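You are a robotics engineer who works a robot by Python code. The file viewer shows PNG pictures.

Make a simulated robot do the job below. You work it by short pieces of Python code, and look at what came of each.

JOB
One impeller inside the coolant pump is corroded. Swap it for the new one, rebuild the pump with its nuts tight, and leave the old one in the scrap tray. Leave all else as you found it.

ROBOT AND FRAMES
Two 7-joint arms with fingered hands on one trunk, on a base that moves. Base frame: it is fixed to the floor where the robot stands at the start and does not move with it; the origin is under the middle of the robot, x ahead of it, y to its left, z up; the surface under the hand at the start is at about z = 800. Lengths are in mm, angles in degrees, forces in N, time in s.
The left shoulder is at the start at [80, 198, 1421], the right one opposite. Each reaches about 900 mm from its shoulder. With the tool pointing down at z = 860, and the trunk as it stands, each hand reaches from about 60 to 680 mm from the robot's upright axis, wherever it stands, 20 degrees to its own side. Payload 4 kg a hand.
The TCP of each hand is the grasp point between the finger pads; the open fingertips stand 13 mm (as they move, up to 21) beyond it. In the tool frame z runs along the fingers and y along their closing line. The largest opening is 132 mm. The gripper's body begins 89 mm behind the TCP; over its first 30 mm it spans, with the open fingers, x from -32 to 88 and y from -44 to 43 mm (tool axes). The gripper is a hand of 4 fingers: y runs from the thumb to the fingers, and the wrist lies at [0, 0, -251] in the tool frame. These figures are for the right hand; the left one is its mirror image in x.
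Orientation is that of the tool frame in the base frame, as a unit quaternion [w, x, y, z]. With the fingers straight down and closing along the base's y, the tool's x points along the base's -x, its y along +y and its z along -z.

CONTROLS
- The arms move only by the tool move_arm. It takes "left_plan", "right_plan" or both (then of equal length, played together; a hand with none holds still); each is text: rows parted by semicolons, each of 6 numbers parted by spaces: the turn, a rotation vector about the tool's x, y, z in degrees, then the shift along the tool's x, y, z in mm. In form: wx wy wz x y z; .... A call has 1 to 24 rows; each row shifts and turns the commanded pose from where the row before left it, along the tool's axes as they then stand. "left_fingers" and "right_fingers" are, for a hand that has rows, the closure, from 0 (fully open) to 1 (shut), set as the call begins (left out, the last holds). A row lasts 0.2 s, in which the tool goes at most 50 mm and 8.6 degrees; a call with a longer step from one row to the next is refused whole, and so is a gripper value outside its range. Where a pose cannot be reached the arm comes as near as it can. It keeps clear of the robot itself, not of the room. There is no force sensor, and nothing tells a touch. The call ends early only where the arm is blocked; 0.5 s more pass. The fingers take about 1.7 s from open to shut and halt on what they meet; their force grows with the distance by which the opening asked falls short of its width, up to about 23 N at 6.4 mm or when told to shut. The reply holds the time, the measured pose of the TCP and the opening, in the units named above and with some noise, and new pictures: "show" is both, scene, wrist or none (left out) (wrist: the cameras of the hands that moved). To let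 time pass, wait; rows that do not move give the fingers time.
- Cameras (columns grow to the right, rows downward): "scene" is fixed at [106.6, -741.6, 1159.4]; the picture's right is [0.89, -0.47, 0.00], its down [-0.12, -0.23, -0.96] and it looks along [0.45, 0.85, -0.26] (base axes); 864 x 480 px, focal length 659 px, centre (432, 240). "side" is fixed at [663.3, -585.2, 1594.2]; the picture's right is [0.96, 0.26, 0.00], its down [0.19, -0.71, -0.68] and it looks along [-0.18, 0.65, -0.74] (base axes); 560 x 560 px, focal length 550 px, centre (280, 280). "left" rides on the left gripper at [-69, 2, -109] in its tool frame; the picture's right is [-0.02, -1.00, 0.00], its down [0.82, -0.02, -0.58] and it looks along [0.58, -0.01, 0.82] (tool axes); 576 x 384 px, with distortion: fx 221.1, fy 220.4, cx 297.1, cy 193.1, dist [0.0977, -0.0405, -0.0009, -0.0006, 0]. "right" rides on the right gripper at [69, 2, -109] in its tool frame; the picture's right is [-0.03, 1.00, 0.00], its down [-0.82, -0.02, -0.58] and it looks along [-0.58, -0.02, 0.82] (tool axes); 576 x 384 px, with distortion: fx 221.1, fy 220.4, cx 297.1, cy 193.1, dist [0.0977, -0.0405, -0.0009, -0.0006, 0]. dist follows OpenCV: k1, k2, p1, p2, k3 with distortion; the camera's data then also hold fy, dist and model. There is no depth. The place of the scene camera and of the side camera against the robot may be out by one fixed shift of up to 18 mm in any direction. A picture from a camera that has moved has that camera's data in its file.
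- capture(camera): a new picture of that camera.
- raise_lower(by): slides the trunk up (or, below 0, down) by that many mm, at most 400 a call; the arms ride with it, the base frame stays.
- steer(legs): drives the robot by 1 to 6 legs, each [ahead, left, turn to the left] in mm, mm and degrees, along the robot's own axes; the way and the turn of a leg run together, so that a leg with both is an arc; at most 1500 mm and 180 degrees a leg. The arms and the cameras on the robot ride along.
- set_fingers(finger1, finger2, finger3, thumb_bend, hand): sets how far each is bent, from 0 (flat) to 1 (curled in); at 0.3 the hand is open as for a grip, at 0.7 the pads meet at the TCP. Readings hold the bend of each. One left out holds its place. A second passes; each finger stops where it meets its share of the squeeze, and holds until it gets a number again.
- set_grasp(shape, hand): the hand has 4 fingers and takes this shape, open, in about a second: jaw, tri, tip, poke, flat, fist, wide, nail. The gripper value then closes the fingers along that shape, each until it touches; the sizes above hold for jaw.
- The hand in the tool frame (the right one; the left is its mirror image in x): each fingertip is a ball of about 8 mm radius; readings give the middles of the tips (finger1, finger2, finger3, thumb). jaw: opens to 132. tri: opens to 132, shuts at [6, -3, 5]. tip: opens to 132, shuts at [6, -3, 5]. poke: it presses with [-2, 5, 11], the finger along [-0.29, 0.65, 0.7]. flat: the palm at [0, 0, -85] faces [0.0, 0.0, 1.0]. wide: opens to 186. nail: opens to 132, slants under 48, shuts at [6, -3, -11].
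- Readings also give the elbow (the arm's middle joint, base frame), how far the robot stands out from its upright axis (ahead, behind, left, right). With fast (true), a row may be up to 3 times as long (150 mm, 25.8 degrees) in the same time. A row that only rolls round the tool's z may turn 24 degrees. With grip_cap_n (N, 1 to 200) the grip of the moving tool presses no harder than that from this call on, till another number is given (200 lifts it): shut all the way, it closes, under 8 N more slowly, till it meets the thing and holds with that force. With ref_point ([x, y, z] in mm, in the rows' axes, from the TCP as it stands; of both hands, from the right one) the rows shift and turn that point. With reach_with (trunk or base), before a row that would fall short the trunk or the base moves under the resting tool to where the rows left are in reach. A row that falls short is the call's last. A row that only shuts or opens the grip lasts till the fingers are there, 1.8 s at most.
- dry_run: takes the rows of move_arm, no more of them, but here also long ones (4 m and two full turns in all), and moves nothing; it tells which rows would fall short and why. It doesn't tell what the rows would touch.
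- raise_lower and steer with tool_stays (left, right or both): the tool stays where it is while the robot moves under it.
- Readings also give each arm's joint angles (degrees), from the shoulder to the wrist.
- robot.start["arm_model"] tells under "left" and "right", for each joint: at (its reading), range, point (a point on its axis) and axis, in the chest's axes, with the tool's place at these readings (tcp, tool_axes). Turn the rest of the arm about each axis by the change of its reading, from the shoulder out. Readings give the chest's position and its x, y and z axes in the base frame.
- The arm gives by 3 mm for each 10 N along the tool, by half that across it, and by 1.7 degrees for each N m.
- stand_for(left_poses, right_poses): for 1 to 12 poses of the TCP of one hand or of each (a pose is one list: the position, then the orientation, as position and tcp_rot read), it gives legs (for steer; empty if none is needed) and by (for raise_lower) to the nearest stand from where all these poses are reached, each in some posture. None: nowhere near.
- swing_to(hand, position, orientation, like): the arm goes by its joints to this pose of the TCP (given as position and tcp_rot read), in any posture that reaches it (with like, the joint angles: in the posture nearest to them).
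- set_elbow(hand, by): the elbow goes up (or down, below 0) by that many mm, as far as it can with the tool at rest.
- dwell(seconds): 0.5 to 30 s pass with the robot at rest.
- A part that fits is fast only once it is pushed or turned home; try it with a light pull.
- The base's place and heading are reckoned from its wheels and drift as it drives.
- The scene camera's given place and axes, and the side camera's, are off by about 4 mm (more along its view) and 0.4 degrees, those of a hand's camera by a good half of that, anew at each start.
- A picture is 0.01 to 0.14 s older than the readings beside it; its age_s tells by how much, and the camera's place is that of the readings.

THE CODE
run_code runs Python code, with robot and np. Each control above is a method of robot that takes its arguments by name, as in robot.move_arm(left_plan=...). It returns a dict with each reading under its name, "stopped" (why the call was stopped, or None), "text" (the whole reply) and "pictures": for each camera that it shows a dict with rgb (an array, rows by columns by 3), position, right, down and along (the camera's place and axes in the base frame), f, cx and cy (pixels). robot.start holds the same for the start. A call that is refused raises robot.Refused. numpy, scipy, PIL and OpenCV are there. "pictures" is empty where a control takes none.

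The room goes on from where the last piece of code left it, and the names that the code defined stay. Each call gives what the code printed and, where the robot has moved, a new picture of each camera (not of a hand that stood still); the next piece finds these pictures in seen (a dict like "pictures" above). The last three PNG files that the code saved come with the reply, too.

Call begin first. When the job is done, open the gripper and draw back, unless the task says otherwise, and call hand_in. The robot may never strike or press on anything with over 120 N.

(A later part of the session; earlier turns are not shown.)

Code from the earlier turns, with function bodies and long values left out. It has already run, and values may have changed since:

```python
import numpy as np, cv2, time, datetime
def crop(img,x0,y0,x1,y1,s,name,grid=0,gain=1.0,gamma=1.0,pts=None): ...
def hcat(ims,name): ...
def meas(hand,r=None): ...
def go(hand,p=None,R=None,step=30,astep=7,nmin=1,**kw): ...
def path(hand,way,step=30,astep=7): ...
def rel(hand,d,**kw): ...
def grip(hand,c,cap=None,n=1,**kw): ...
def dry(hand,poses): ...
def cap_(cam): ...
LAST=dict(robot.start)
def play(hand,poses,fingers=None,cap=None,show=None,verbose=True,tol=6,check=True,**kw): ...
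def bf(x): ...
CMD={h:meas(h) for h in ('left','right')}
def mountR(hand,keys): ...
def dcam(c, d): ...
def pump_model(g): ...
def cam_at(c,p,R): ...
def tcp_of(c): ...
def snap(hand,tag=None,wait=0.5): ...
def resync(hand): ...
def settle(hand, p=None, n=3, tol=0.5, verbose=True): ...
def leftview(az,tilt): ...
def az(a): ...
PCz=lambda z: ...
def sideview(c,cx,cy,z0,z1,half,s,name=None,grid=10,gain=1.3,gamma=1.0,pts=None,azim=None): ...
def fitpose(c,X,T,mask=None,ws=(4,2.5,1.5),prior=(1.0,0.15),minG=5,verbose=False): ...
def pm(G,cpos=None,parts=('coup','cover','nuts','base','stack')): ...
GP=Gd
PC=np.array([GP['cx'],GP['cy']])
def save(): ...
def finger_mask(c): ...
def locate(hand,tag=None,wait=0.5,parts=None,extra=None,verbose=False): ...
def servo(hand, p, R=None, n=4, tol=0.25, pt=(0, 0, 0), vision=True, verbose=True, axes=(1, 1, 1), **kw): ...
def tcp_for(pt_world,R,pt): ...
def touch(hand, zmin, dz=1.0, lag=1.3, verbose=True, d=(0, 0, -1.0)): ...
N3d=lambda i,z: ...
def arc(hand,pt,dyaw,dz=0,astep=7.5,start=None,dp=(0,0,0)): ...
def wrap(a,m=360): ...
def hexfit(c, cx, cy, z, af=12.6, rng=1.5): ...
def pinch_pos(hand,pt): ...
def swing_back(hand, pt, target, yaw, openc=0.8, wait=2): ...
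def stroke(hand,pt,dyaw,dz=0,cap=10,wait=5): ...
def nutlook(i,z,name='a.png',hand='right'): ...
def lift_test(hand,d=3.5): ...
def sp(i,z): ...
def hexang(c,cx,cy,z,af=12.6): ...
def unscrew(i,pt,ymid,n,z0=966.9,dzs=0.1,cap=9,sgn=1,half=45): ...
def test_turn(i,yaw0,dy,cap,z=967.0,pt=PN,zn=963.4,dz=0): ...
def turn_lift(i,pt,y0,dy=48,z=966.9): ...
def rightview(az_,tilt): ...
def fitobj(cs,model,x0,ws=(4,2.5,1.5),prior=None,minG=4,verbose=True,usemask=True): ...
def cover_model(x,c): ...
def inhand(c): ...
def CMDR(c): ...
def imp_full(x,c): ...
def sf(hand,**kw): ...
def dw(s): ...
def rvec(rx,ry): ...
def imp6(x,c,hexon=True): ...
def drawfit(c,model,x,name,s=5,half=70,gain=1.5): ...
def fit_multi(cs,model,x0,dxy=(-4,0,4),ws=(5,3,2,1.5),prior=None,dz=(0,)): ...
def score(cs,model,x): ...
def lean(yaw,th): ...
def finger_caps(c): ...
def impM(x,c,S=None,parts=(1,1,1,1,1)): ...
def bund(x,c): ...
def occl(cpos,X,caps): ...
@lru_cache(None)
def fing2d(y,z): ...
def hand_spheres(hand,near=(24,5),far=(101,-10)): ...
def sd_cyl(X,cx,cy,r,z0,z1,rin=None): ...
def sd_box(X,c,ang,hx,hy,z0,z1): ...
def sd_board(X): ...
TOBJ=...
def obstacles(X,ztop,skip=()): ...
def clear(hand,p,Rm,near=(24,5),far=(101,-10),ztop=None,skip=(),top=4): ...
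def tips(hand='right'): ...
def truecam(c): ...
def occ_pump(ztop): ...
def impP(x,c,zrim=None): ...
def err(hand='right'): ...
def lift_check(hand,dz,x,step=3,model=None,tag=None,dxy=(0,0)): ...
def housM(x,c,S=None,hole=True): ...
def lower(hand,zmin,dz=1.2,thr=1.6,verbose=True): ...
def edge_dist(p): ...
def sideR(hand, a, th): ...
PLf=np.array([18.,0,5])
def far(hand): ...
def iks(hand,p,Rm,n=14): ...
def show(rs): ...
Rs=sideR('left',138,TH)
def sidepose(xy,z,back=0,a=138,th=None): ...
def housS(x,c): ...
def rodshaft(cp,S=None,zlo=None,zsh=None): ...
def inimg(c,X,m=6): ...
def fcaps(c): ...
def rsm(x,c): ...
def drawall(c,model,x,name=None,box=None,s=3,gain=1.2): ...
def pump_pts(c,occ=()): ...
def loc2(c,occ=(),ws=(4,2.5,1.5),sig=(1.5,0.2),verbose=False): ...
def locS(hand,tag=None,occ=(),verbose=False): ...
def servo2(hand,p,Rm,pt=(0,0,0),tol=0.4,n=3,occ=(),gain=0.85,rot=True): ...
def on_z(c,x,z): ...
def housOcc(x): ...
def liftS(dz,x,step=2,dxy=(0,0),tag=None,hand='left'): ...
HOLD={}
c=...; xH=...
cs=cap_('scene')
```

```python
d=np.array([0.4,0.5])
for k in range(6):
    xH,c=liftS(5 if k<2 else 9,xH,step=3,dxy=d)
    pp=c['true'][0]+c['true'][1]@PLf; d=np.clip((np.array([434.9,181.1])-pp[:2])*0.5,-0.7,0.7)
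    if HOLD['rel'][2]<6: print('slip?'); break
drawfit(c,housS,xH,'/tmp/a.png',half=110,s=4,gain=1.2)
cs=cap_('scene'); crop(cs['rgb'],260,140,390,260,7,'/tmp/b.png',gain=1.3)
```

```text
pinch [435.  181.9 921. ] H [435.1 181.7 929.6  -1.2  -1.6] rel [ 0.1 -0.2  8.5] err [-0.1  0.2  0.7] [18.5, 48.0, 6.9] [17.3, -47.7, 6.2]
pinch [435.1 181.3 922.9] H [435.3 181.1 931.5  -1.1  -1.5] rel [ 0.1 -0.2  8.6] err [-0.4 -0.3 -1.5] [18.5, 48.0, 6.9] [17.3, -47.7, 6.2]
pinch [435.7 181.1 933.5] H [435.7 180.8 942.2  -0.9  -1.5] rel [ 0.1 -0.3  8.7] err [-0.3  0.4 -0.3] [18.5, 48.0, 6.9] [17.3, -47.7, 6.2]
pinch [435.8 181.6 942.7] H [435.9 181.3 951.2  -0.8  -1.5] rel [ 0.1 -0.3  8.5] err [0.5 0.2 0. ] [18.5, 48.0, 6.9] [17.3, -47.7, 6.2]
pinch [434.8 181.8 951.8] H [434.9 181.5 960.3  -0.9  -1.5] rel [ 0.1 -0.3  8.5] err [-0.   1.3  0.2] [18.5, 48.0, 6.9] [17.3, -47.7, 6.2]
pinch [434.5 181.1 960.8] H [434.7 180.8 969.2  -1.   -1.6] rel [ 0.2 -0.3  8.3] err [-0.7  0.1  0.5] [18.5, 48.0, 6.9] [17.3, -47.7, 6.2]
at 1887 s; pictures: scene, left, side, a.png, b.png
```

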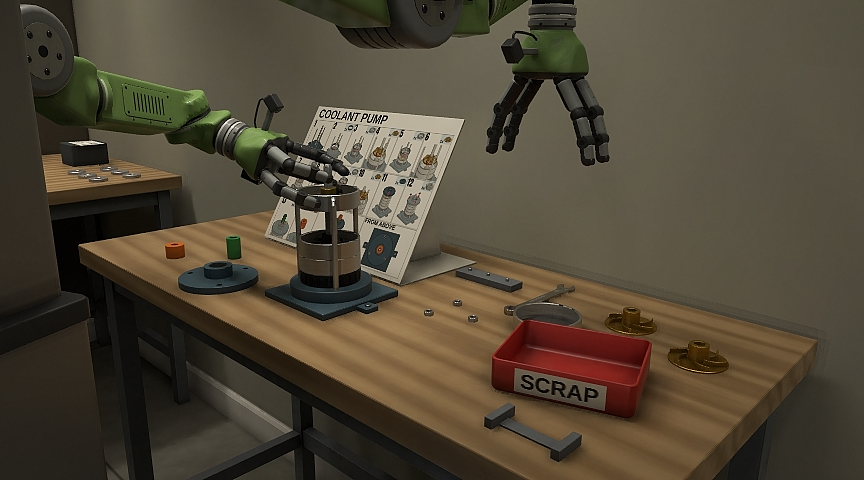

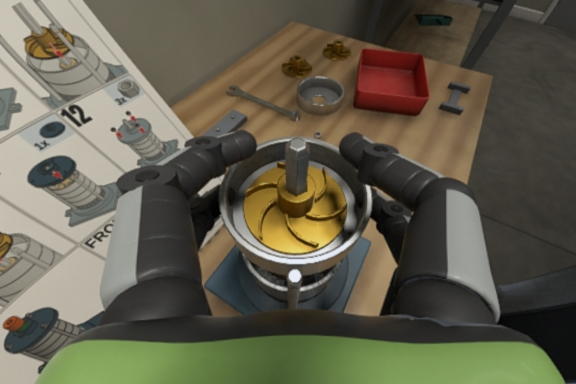

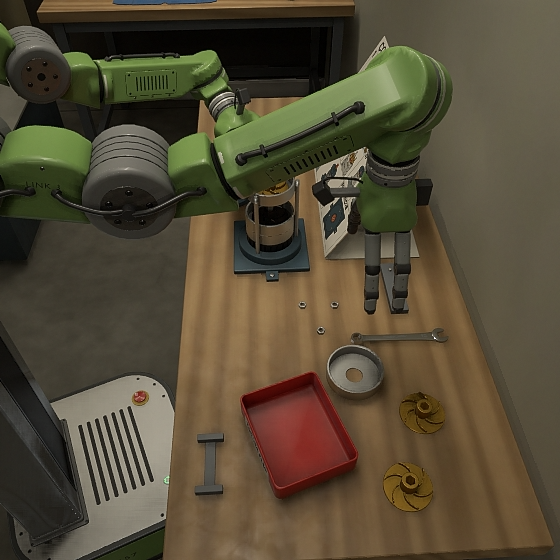

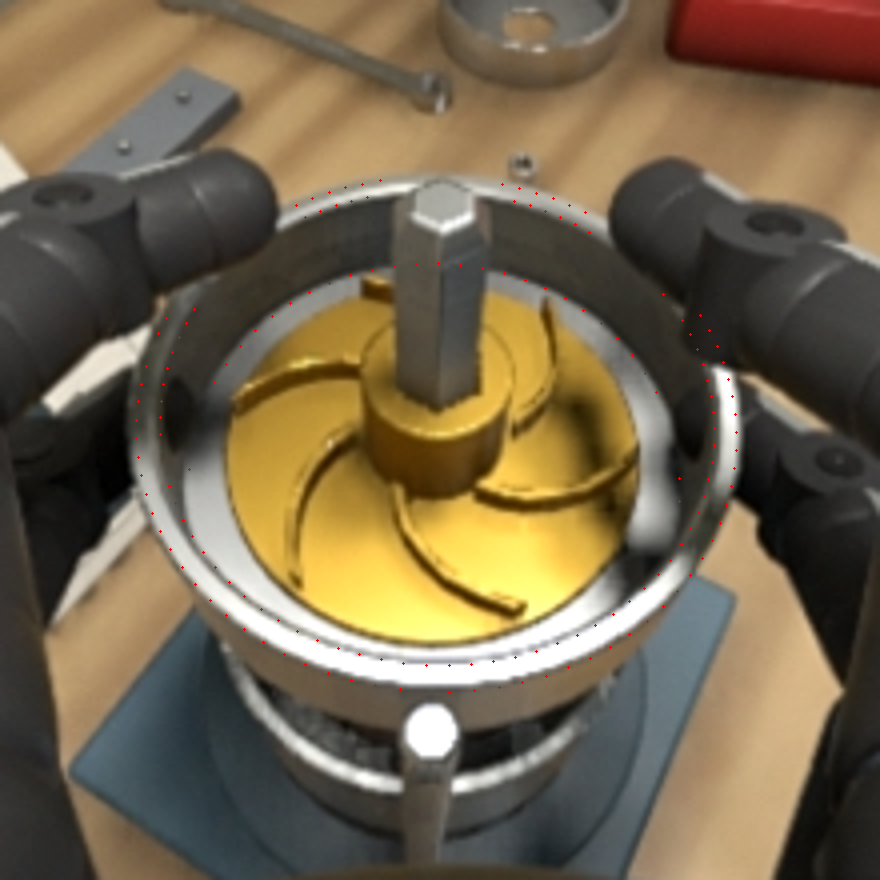

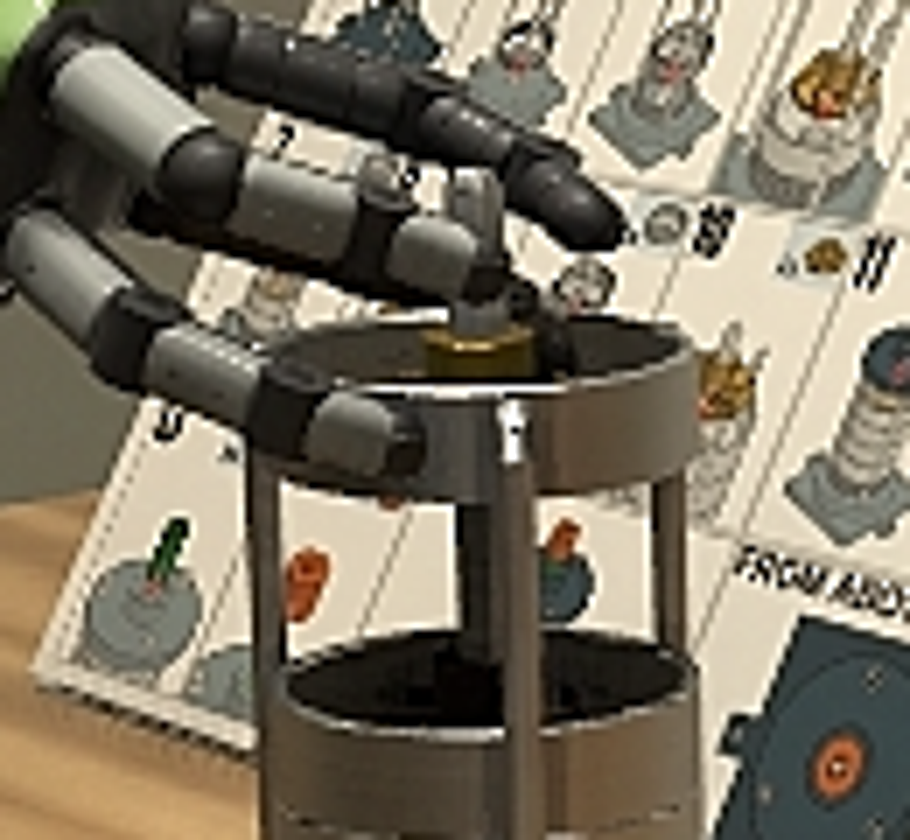

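```python
GP['ztop']=897.3
for k in range(4):
    xH,c=liftS(15,xH,step=4,tag=f'u3_up{k}')
    if HOLD['rel'][2]<6: print('slip?'); break
im1=drawfit(c,housS,xH,None,half=110,s=3,gain=1.2)
OCC=[]
xH,c=liftS(20,xH,step=4,tag='u3_free')
im2=drawfit(c,housS,xH,None,half=110,s=3,gain=1.2); hcat([im1,im2],'/tmp/a.png')
cs=cap_('scene'); crop(cs['rgb'],240,90,400,270,5,'/tmp/b.png',gain=1.3)
```

```text
pinch [434.4 180.9 975. ] H [434.5 180.6 983.3  -1.   -1.3] rel [ 0.1 -0.3  8.3] err [-1.4  0.9  0.1] [18.5, 48.0, 6.9] [17.3, -47.7, 6.2]
pinch [434.1 180.8 991.4] H [434.2 180.5 999.7  -1.   -1.3] rel [ 0.1 -0.3  8.3] err [-0.3  1.3  0.8] [18.5, 48.0, 6.9] [17.3, -47.7, 6.2]
pinch [ 433.9  180.5 1005.8] H [ 434.   180.2 1014.    -1.1   -1.4] rel [ 0.1 -0.3  8.2] err [-1.   0.5  0.2] [18.5, 48.0, 6.9] [17.3, -47.7, 6.2]
pinch [ 434.   179.9 1021.1] H [ 434.1  179.6 1029.4   -1.    -1.4] rel [ 0.1 -0.3  8.3] err [-0.9  0.4  0.7] [18.5, 48.0, 6.9] [17.3, -47.7, 6.2]
pinch [ 434.4  180.1 1040.9] H [ 434.6  179.8 1049.    -1.    -1.5] rel [ 0.2 -0.4  8.1] err [ 0.  -0.5  1. ] [18.5, 48.0, 6.9] [17.3, -47.7, 6.2]
at 1907 s; pictures: scene, left, side, a.png, b.png
```

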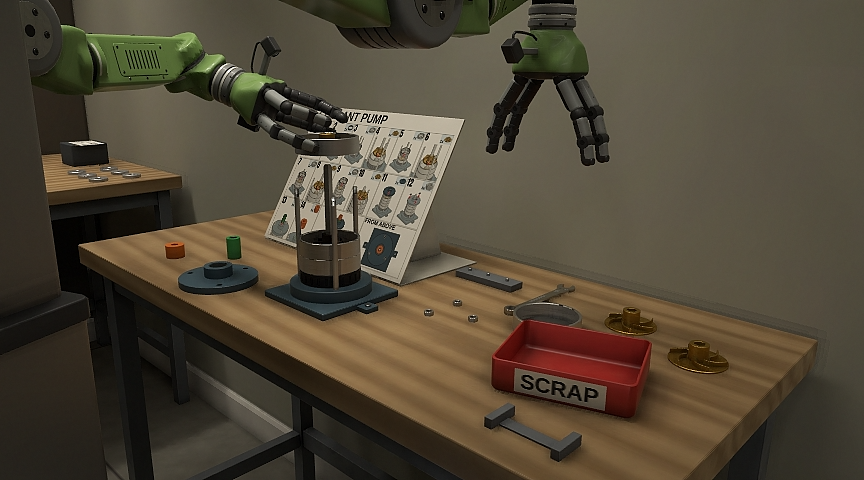

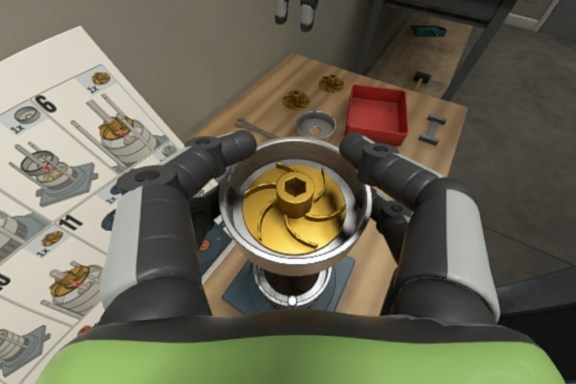

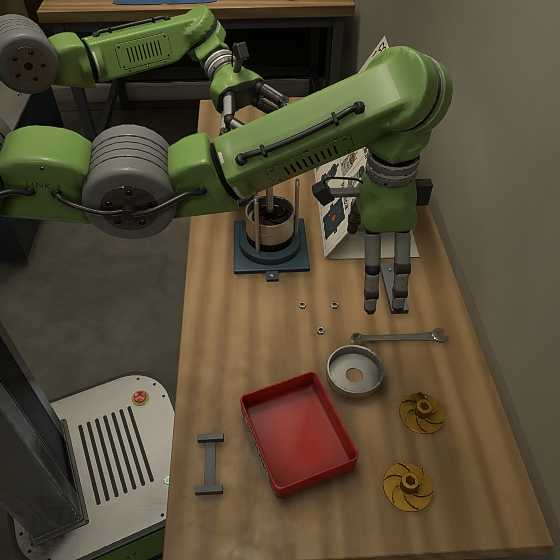

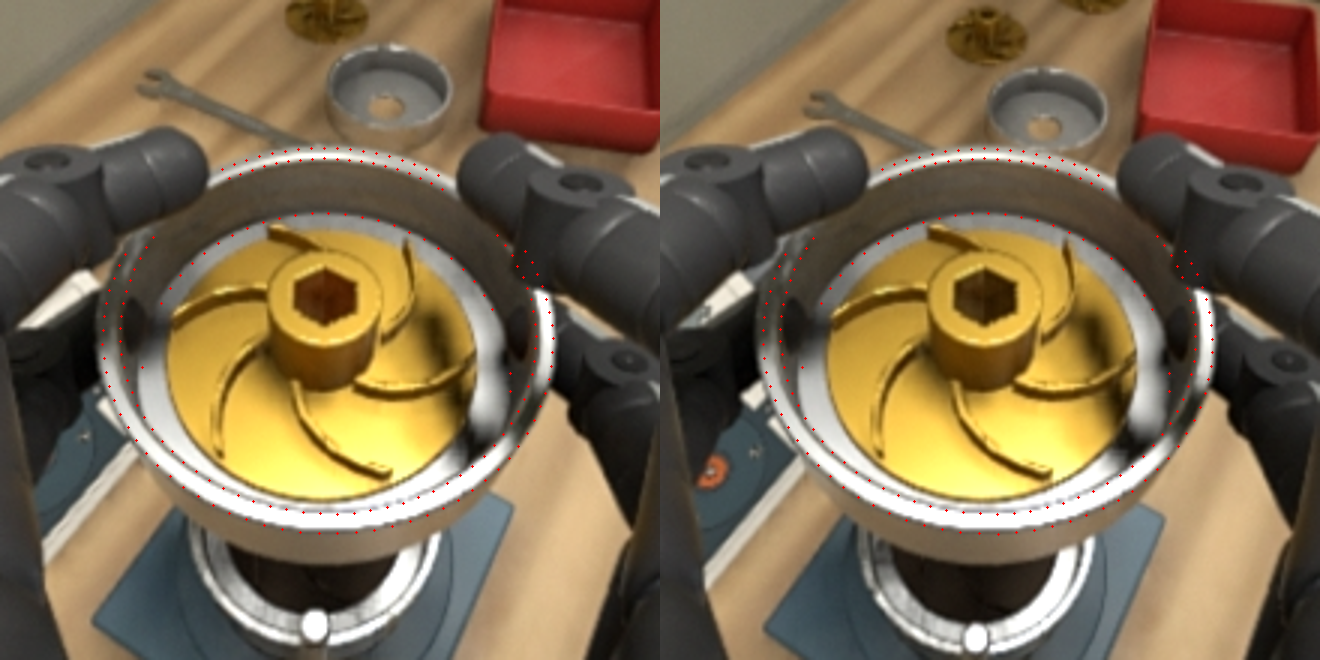

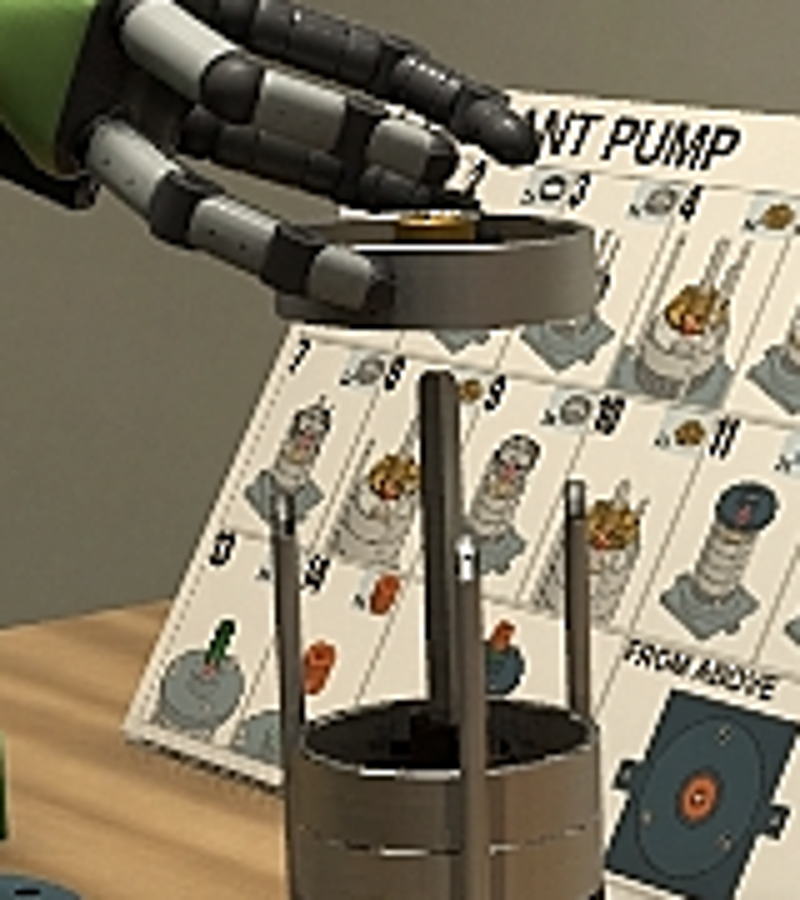

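```python
SU3=np.array([435,-108.])
way=[sidepose((438,90),1045),sidepose((440,-5),1040),sidepose((438,-50),930),sidepose(SU3,860)]
P=path('left',way,step=14,astep=4)
print(min([clear('left',p,Rm,near=(31,5),far=(48,5),top=1)[0] for p,Rm in P]))
print(clear('left',*sidepose(SU3,814),near=(62,5),far=(62,5)))
print(dry('left',[sidepose((440,-5),1040),sidepose(SU3,860),sidepose(SU3,812)])['text'][:200])
play('left',P,tol=10)
c=snap('left','u3_t'); pp=pinch_pos('left',PLf)
xH=fitobj([c],housS,[*(pp+HOLD['rel']),0,-1,-1.4],ws=(3,2,1.5)); print(xH[:3]-pp)
drawfit(c,housS,xH,'/tmp/a.png',half=110,s=3,gain=1.2)
cs=cap_('side'); crop(cs['rgb'],230,150,320,260,8,'/tmp/b.png',gain=1.8)
```

```text
(34.5, 'shaft', 'far2')
[(5.8, 'table', 'far2'), (69.7, 'tray', 'near2'), (70.1, 'plate', 'palm'), (89.0, 'rest', 'near2')]
every row is in reach
left fingertips at the last pose, as now bent (base frame): [[465.0, -94.0, 848.0], [467.0, -73.0, 814.0], [403.0, -144.0, 814.0], [424.0, -141.0, 847.0]]
every row is in reach
left fingertips at the last pose, as now bent (base frame): [[465.0, -94.0, 848.0], [467.0, -73.0, 814.0], [403.0, -144.0, 814.0], [424.0, -141.0, 847.0]]
left t=1916.7 p [ 435.3 -111.5  881.2] yaw 179.7 z-ax [0.685, -0.627, -0.37] err [-1.27 -2.09  2.64] [-0.28 -0.12 -0.43] open 58.0 q [-45, -29, 45, 51, 95, -39, 1] 
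fit [ 434.65 -110.25  869.47   -0.     -1.56   -1.61] n [106] cost/pt 1.41
[ 0.77 -0.18  7.24]
at 1919 s; pictures: scene, left, side, a.png, b.png
```

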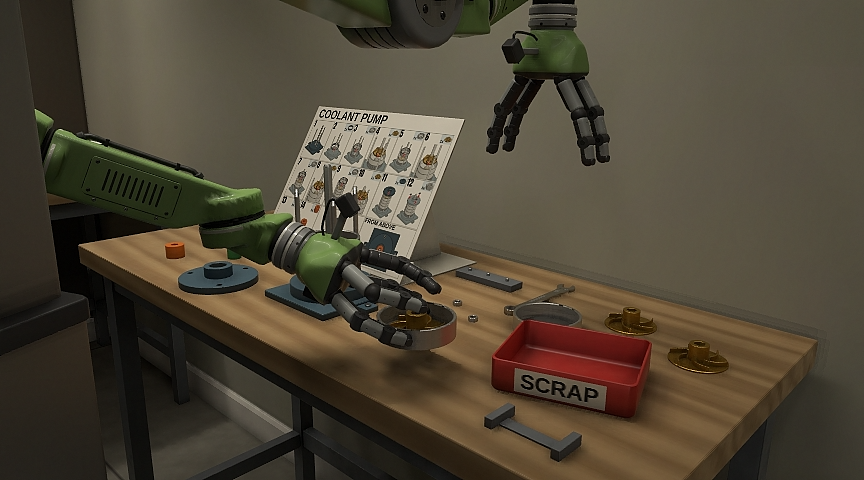

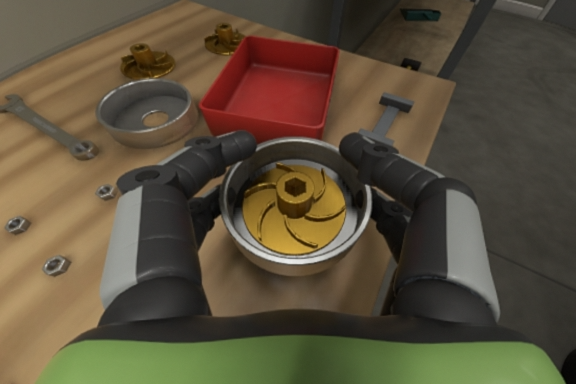

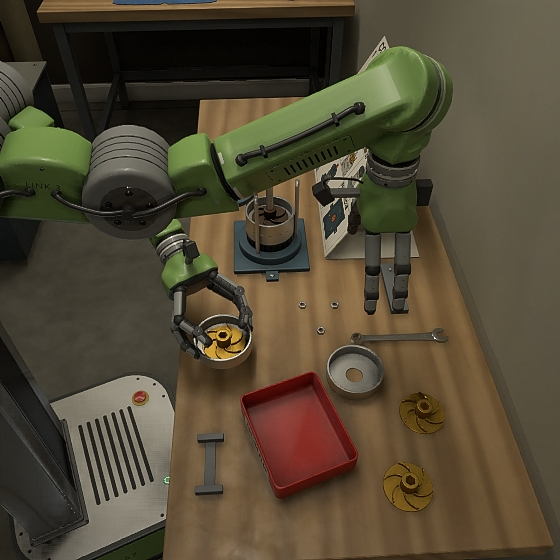

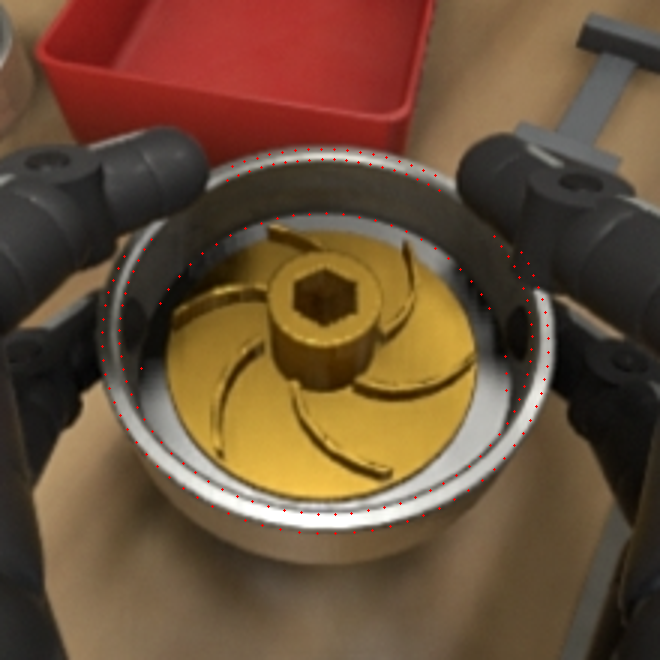

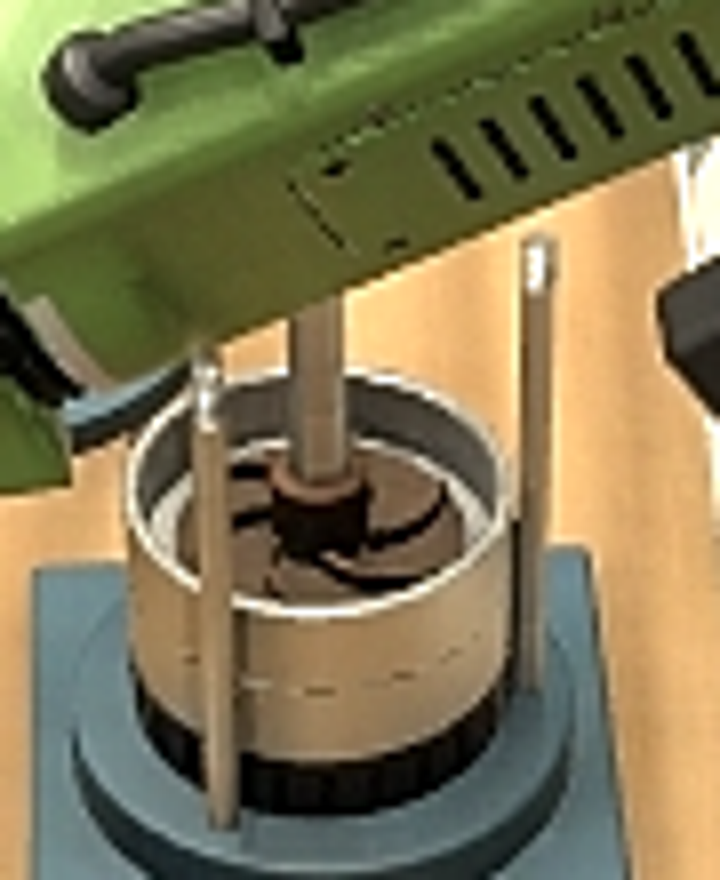

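```python
go('left',*sidepose(SU3,823),step=8)
lower('left',826,dz=1.2,thr=1.5)
print(pinch_pos('left',PLf))
cs=cap_('scene'); crop(cs['rgb'],320,280,480,400,6,'/tmp/b.png',gain=1.3)
```

```text
left t=1922.5 p [ 437.  -110.2  843.2] yaw 179.9 z-ax [0.687, -0.625, -0.37] err [ 0.43 -0.79  1.64] [-0.25 -0.13 -0.28] open 58.0 q [-46, -20, 34, 47, 103, -39, -9] 
(842.0 1.6) (841.3 2.1) (838.5 0.5) (838.2 1.4) (837.7 2.1) (835.8 1.4) (835.1 1.9) (833.9 1.9) (833.6 2.8) (832.5 2.9) (832.4 4.0) touch
[ 434.35 -109.42  813.83]
at 1930 s; pictures: scene, left, side, b.png
```

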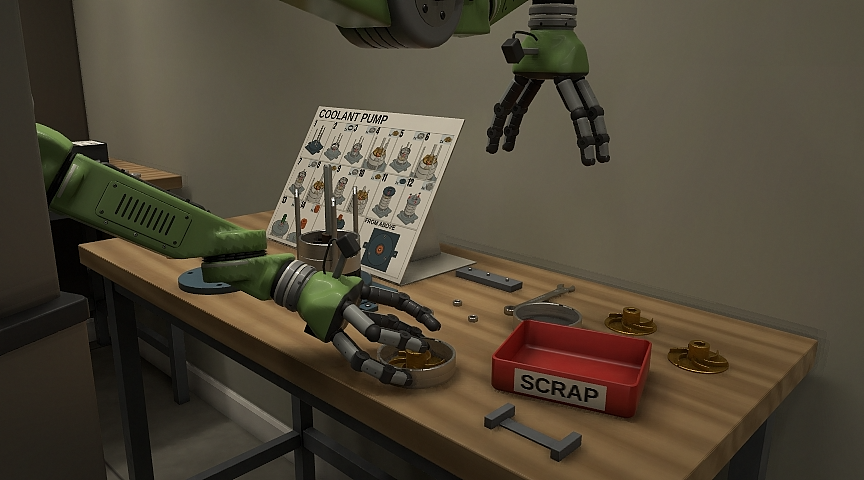

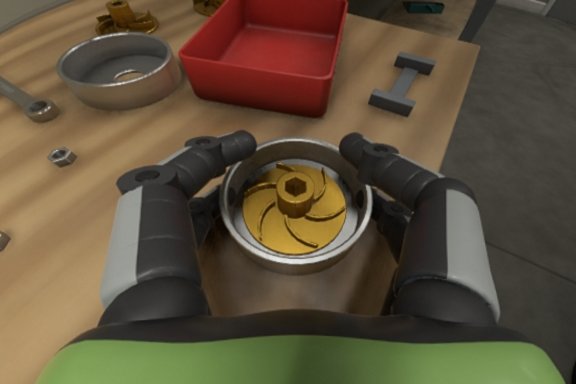

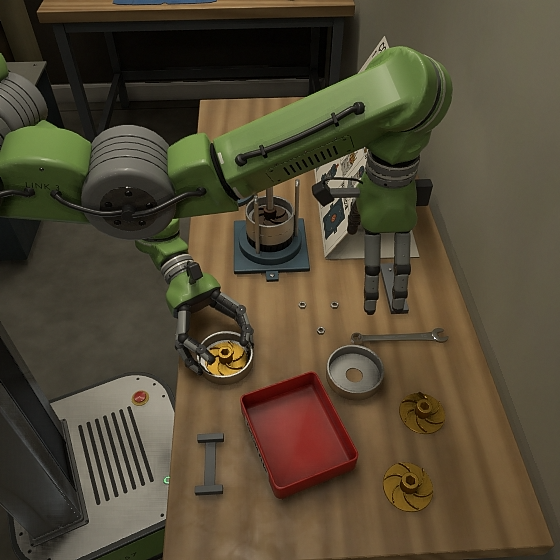

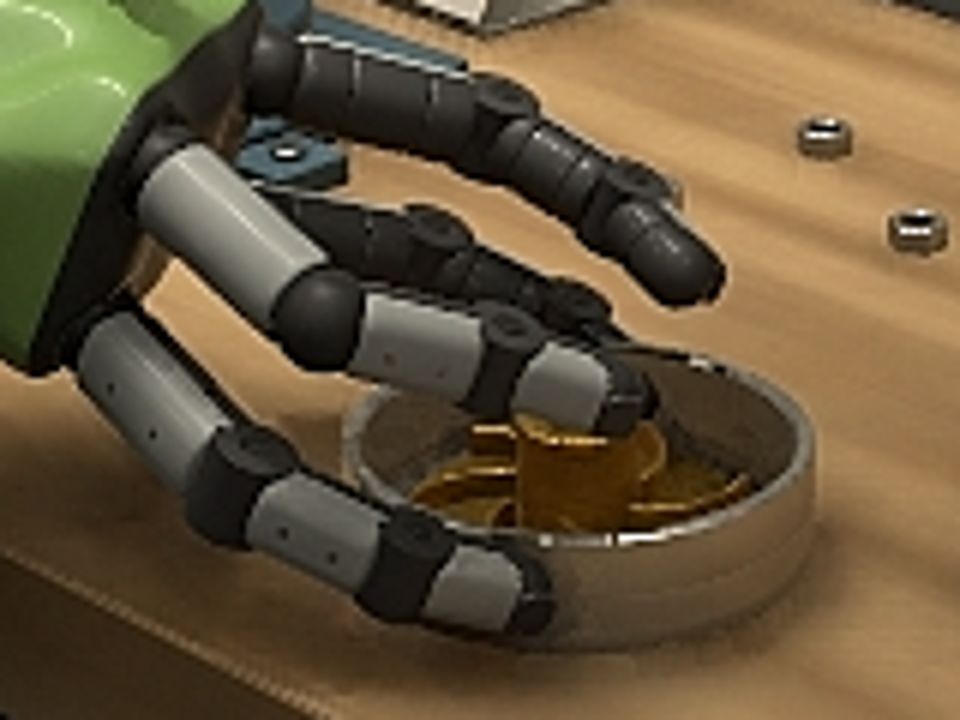

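```python
grip('left',0.14,n=7); tips('left')
c=snap('left','u3_table0'); pp=pinch_pos('left',PLf); XU3=fit_multi([c],housS,[*(pp+[0,0,10]),0,0,0],dxy=(0,),ws=(3,2,1.5)); print(pp)
rel('left',[0,0,45],step=8)
c=snap('left','u3_table'); x=fit_multi([c],housS,XU3,dxy=(0,),ws=(3,2,1.5)); drawfit(c,housS,x,'/tmp/a.png',half=100,s=3,gain=1.2)
TOBJ['u3']=(XU3[0],XU3[1],46.6,829)
way=[sidepose((425,-60),960),sidepose((340,100),1000),sidepose(PC,960,130),sidepose(PC,890,95)]
P=path('left',way,step=25,astep=4)
print(min([clear('left',p,Rm,near=(65,5),far=(65,5),top=1)[0] for p,Rm in P]))
play('left',P,tol=10)
c=servo2('left',[*(np.array(PC)+60*az(138)[:2]),888],Rs,pt=PLf,tol=1,n=1)
go('left',CMD['left'][0]-45*np.r_[az(138)[:2],0],Rs,step=10)
OCC=occ_pump(873.3)
c=locS('left','u2a',verbose=True); xH=fit_multi([c],housS,[*PC,897.3,0,0,0],dxy=(0,),ws=(3,2,1.5)); print(on_z(c,xH,897.3))
drawfit(c,housS,xH,'/tmp/b.png',half=110,s=4,gain=1.2)
print(clear('left',*sidepose(PC,885.5),near=(65,5),far=(65,5)))
```

```text
left t=1935.8 p [ 435.8 -110.3  832.1] yaw 179.8 z-ax [0.689, -0.622, -0.372] err [-0.77 -0.89  3.74] [-0.05 -0.14 -0.13] open 113.4 q [-45, -18, 31, 46, 106, -39, -13] 
[[-17.7, 65.8, 5.3], [17.7, 64.0, 5.3], [17.8, -63.0, 5.0], [-17.6, -65.4, 6.1]] [0.35, 0.36, 0.36, 0.36]
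best 4225.0 [ 434.67 -108.96  823.79    0.     -0.94   -0.31]
[ 434.28 -108.9   813.53]
left t=1937.9 p [ 435.3 -110.5  875.4] yaw 179.7 z-ax [0.686, -0.624, -0.374] err [-1.27 -1.09  2.04] [-0.05 -0.04 -0.3 ] open 113.4 q [-45, -27, 42, 51, 96, -39, 0] 
best 4189.9 [ 434.86 -109.89  823.61    0.     -0.41    0.33]
(8.9, 'rod1', 'far2')
left t=1942.4 p [ 346.    89.  1019.1] yaw 179.8 z-ax [0.688, -0.622, -0.374] err [ -20.23 -154.27  110.54] [-0.02 -0.05 -0.15] open 113.5 q [5, -48, 58, 84, 102, -107, 39] STOP: stopped in row 14 (left hand): the arm was blocked (arm near the robot's body); the commanded pose is now the measured one
time: 1942.4
left_position: [346.0, 89.0, 1019.1]
left_tcp_rot: [0.522, 0.298, 0.773, -0.201]
left_opening: 113.5
left_shape: jaw
left_bend: [0.35, 0.36, 0.36, 0.36]
left_fingertips: [[-17.7, 65.8, 5.3], [17.7, 64.0, 5.3], [17.8, -63.0, 5.0], [-17.6, -65.4, 6.1]]
left_joint angles: [4.7, -48.5, 58.4, 83.9, 102.1, -107.0, 38.8]
left_elbow: [-44.2, 28.4, 1129.3]
right_position: [650.9, -60.2, 1050.9]
right_tcp_rot: [0.0, -0.158, 0.987, -0.001]
right_opening: 131.9
right_shape: jaw
right_bend: [0.3, 0.3, 0.3, 0.3]
right_fingertips: [[17.3, 74.2, 5.2], [-18.0, 73.6, 4.8], [-17.0, -74.1, 4.9], [17.9, -74.7, 6.2]]
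right_joint angles: [16.6, -10.1, 82.8, 40.0, 119.8, 148.0, 34.6]
right_elbow: [377.2, -176.1, 1219.5]
left joints allow a turn about the tool's z of: [220.0, -140.0]
trunk travel left (down, up): [-808.0, 32.0]
robot x, y, heading: [60.7, -133.6, 39.4]
stands out: [556.0, 275.0, 275.0, 410.0]
chest position: [61.5, -130.0, 1398.9]
chest axes: [[0.77, 0.6381, -0.0011], [-0.6381, 0.77, 0.0005], [0.0012, 0.0003, 1.0]]
stopped in row 14 (left hand): the arm was blocked (arm near the robot's body); the commanded pose is now the measured one
Traceback (most recent call last):
  File "code135", line 10, in <module>
    play('left',P,tol=10)
    ~~~~^^^^^^^^^^^^^^^^^
Short: stopped in row 14 (left hand): the arm was blocked (arm near the robot's body); the commanded pose is now the measured one
at 1942 s; pictures: scene, left, side, a.png
```

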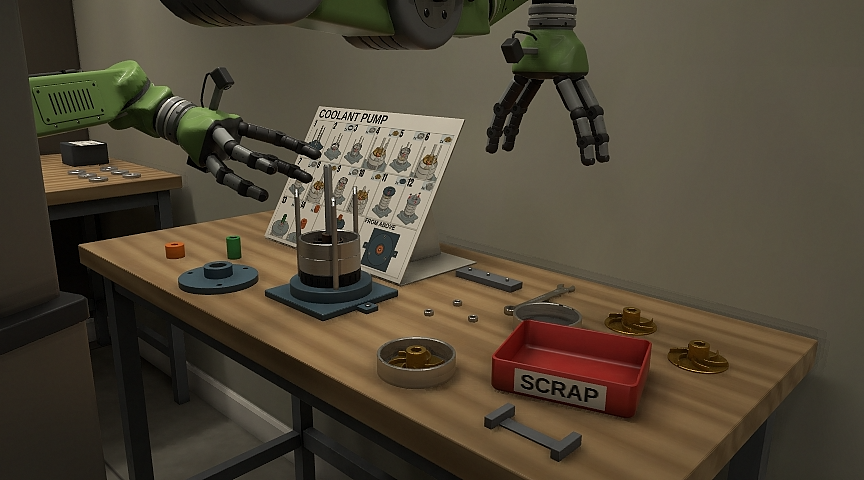

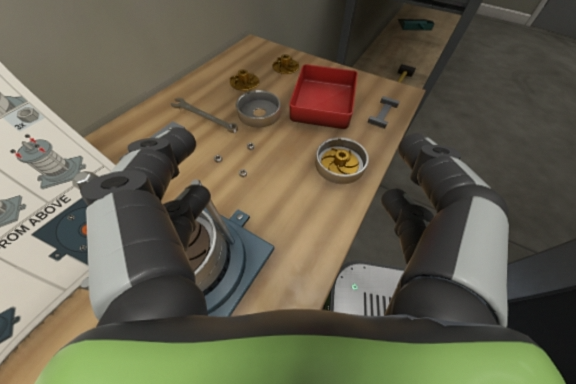

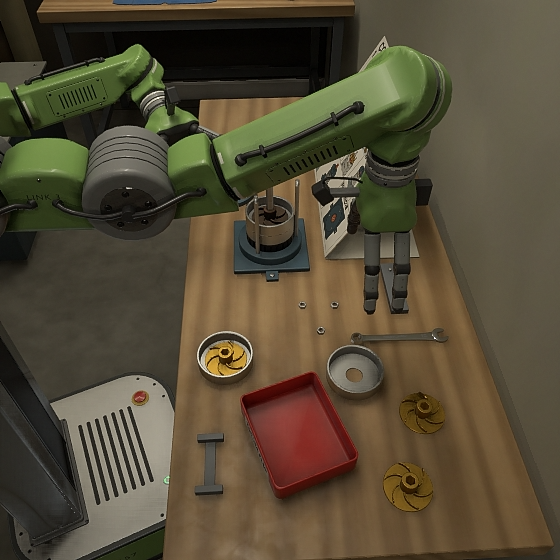

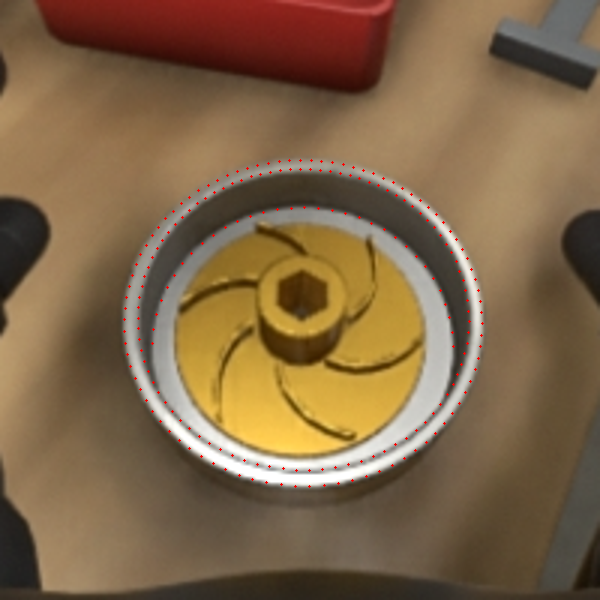

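```python
resync('left')
way=[sidepose((375,90),1045),sidepose((430,170),1050),sidepose(PC,1040,70),sidepose(PC,970,100),sidepose(PC,890,95)]
P=path('left',way,step=25,astep=4)
print(min([clear('left',p,Rm,near=(65,5),far=(65,5),top=1)[0] for p,Rm in P]))
play('left',P,tol=10)
c=servo2('left',[*(np.array(PC)+60*az(138)[:2]),888],Rs,pt=PLf,tol=1,n=1)
go('left',CMD['left'][0]-45*np.r_[az(138)[:2],0],Rs,step=10)
OCC=occ_pump(873.3)
c=locS('left','u2a',verbose=True); xH=fit_multi([c],housS,[*PC,897.3,0,0,0],dxy=(0,),ws=(3,2,1.5)); print(on_z(c,xH,897.3))
drawfit(c,housS,xH,'/tmp/b.png',half=110,s=4,gain=1.2)
print(clear('left',*sidepose(PC,885.5),near=(65,5),far=(65,5)))
```

```text
(30.7, 'shaft', 'far2')
left t=1946.7 p [366.1 242.9 906.4] yaw -179.9 z-ax [0.69, -0.621, -0.372] err [-0.13 -0.37 -2.16] [-0.17 -0.1   0.05] open 113.5 q [19, -8, 40, 44, 105, -116, 21] 
  servo 0 [ 26.93 -22.47   0.54] [ 0.07  0.08 -0.16]
  servo 1 [-0.98  1.59 -0.77] [-0.06  0.08 -0.19]
left t=1950.7 p [427.8 188.7 908.7] yaw -179.8 z-ax [0.69, -0.62, -0.373] err [ 1.2  -1.98 -0.4 ] [-0.15 -0.04  0.08] open 113.5 q [7, -9, 40, 43, 100, -100, 16] 
loc2 [-0.1   0.33 -0.7   0.31  0.02  0.04] 121 0.24
best 3700.4 [434.5  182.25 896.93  -0.     0.38   0.66]
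[434.3  182.44 897.3 ]
[(8.8, 'rod1', 'palm'), (10.4, 'stack', 'far2'), (11.5, 'rod2', 'near2'), (11.6, 'rod0', 'near2')]
at 1951 s; pictures: scene, left, side, b.png
```

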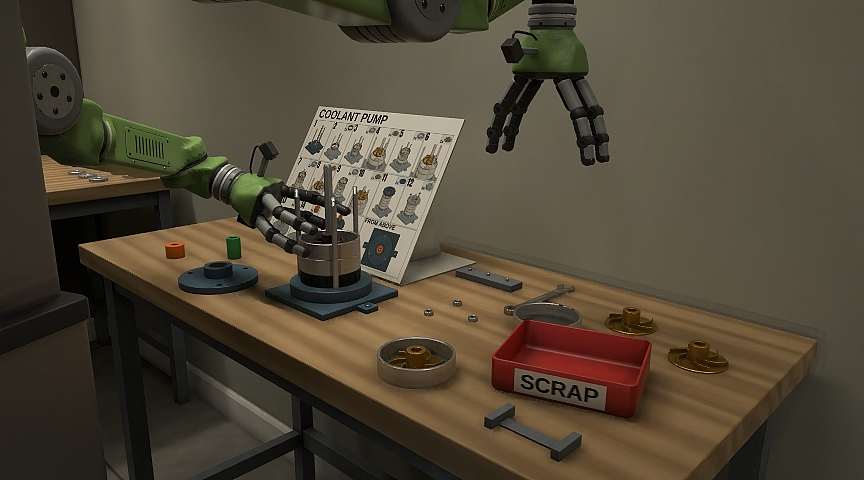

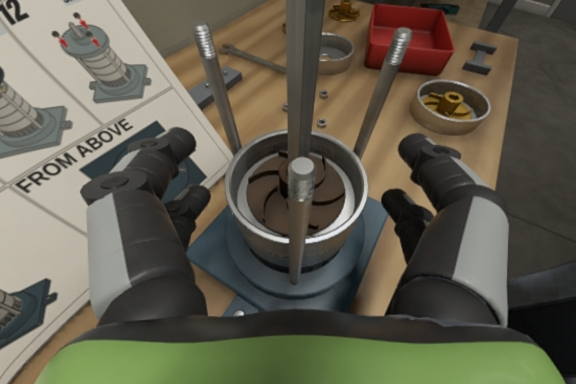

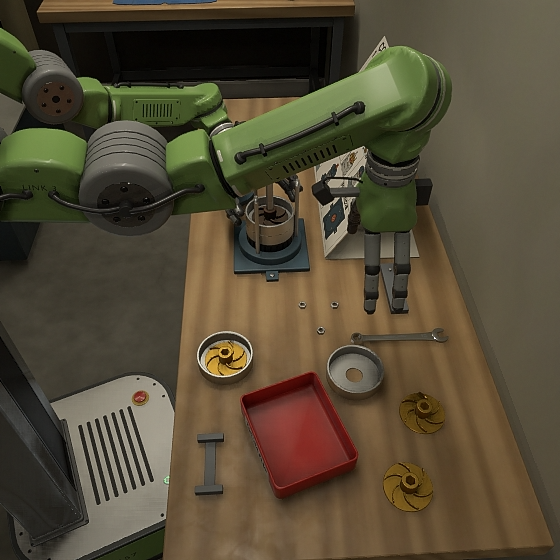

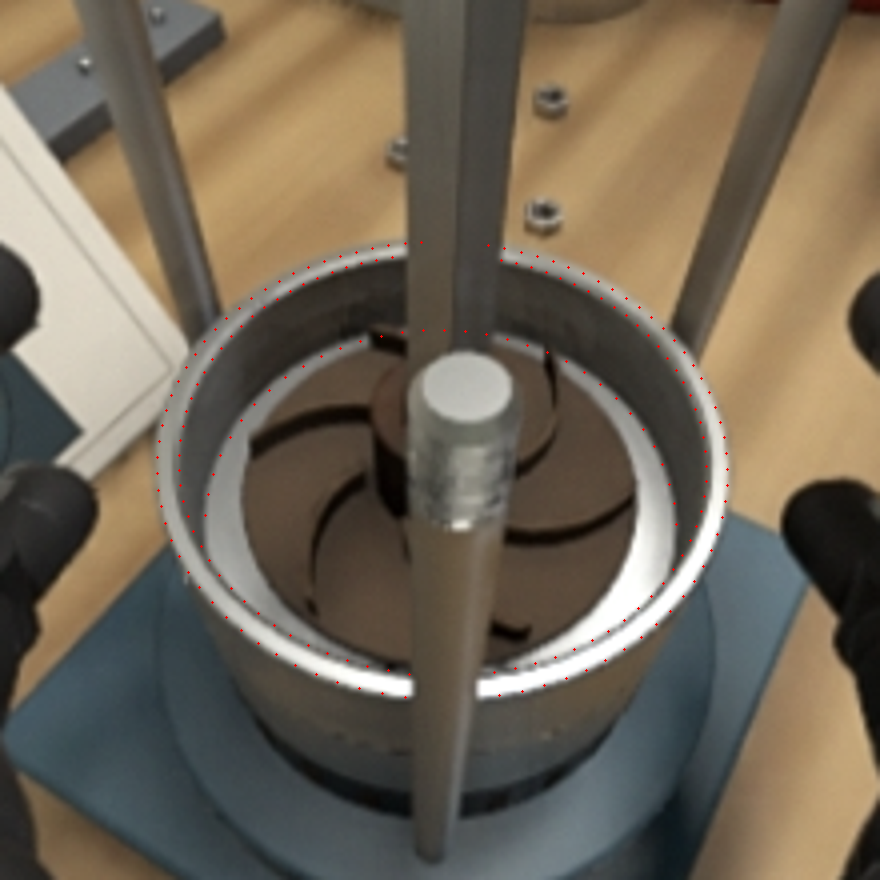

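```python
c=servo2('left',[434.7,181.6,885.2],Rs,pt=PLf,tol=0.45,n=4); err('left')
grip('left',0.3,cap=20,n=3); grip('left',0.5,n=5); tips('left'); grip('left',0.65,n=5); tips('left'); err('left')
HOLD={}; GP['ztop']=873.3
xH,c=liftS(0,xH)
for k in range(3):
    xH,c=liftS(2.5,xH)
    if HOLD['rel'][2]<6.5: break
drawfit(c,housS,xH,'/tmp/a.png',half=110,s=4,gain=1.2)
cs=cap_('scene'); crop(cs['rgb'],260,180,390,300,7,'/tmp/b.png',gain=1.3)
```

```text
servo 0 [ 9.05 -8.96 -4.61] [-0.18  0.03 -0.14]
  servo 1 [0.89 0.46 0.06] [-0.02  0.04 -0.16]
  servo 2 [-0.03  0.11 -2.09] [ 0.35  0.4  -0.11]
  servo 3 [-0.56  0.68  1.49] [ 0.01  0.05 -0.13]
  servo 4 [-0.22 -0.18  0.46] [ 0.01  0.05 -0.15]
   err tool [ 0.3 -1.4  1.8] world [ 0.2 -2.1 -0.9]
left t=1957.6 p [436.3 180.6 903.1] yaw -179.8 z-ax [0.689, -0.62, -0.374] err [ 0.3  -2.09 -0.92] [-0.36 -0.23  0.14] open 92.3 q [5, -8, 38, 43, 99, -97, 15] 
left t=1960.1 p [436.1 180.7 903.1] yaw -179.9 z-ax [0.69, -0.621, -0.372] err [ 0.1  -1.99 -0.92] [-0.42 -0.38  0.13] open 72.6 q [5, -8, 38, 43, 99, -97, 15] 
[[-18.0, 40.4, 4.9], [18.4, 51.0, 4.4], [18.3, -51.1, 5.1], [-18.0, -40.8, 5.1]] [0.5, 0.44, 0.44, 0.5]
left t=1962.9 p [436.4 180.5 903.1] yaw -179.8 z-ax [0.69, -0.62, -0.373] err [ 0.4  -2.19 -0.92] [-0.39 -0.32  0.16] open 51.1 q [5, -8, 38, 43, 99, -97, 15] 
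[[-17.6, 12.1, -0.4], [18.4, 51.0, 4.4], [18.3, -51.1, 5.1], [-17.8, -17.8, 2.0]] [0.7, 0.44, 0.44, 0.6]
   err tool [ 0.2 -1.4  2. ] world [ 0.4 -2.2 -0.9]
pinch [435.  181.7 886.7] H [434.5 182.8 897.5   1.    0.9] rel [-0.5  1.  10.9] err [ 0.6 -2.1  0.6] [17.9, 52.4, 4.8] [18.3, -51.1, 5.1]
pinch [435.5 182.6 888.5] H [434.9 183.4 900.2  -0.4  -0.3] rel [-0.6  0.8 11.7] err [-0.1 -1.6  0.7] [17.6, 51.6, 4.6] [18.3, -51.1, 5.1]
pinch [436.  182.3 888.3] H [435.9 183.1 900.7  -3.   -1.5] rel [-0.1  0.8 12.3] err [ 0.6 -1.9 -1.2] [17.6, 51.6, 4.6] [18.3, -51.1, 5.1]
pinch [435.7 182.8 893.4] H [435.7 183.5 905.4  -2.9  -1.9] rel [-0.1  0.7 12. ] err [-0.7 -1.7  0.4] [17.6, 51.6, 4.6] [18.3, -51.1, 5.1]
at 1969 s; pictures: scene, left, side, a.png, b.png
```

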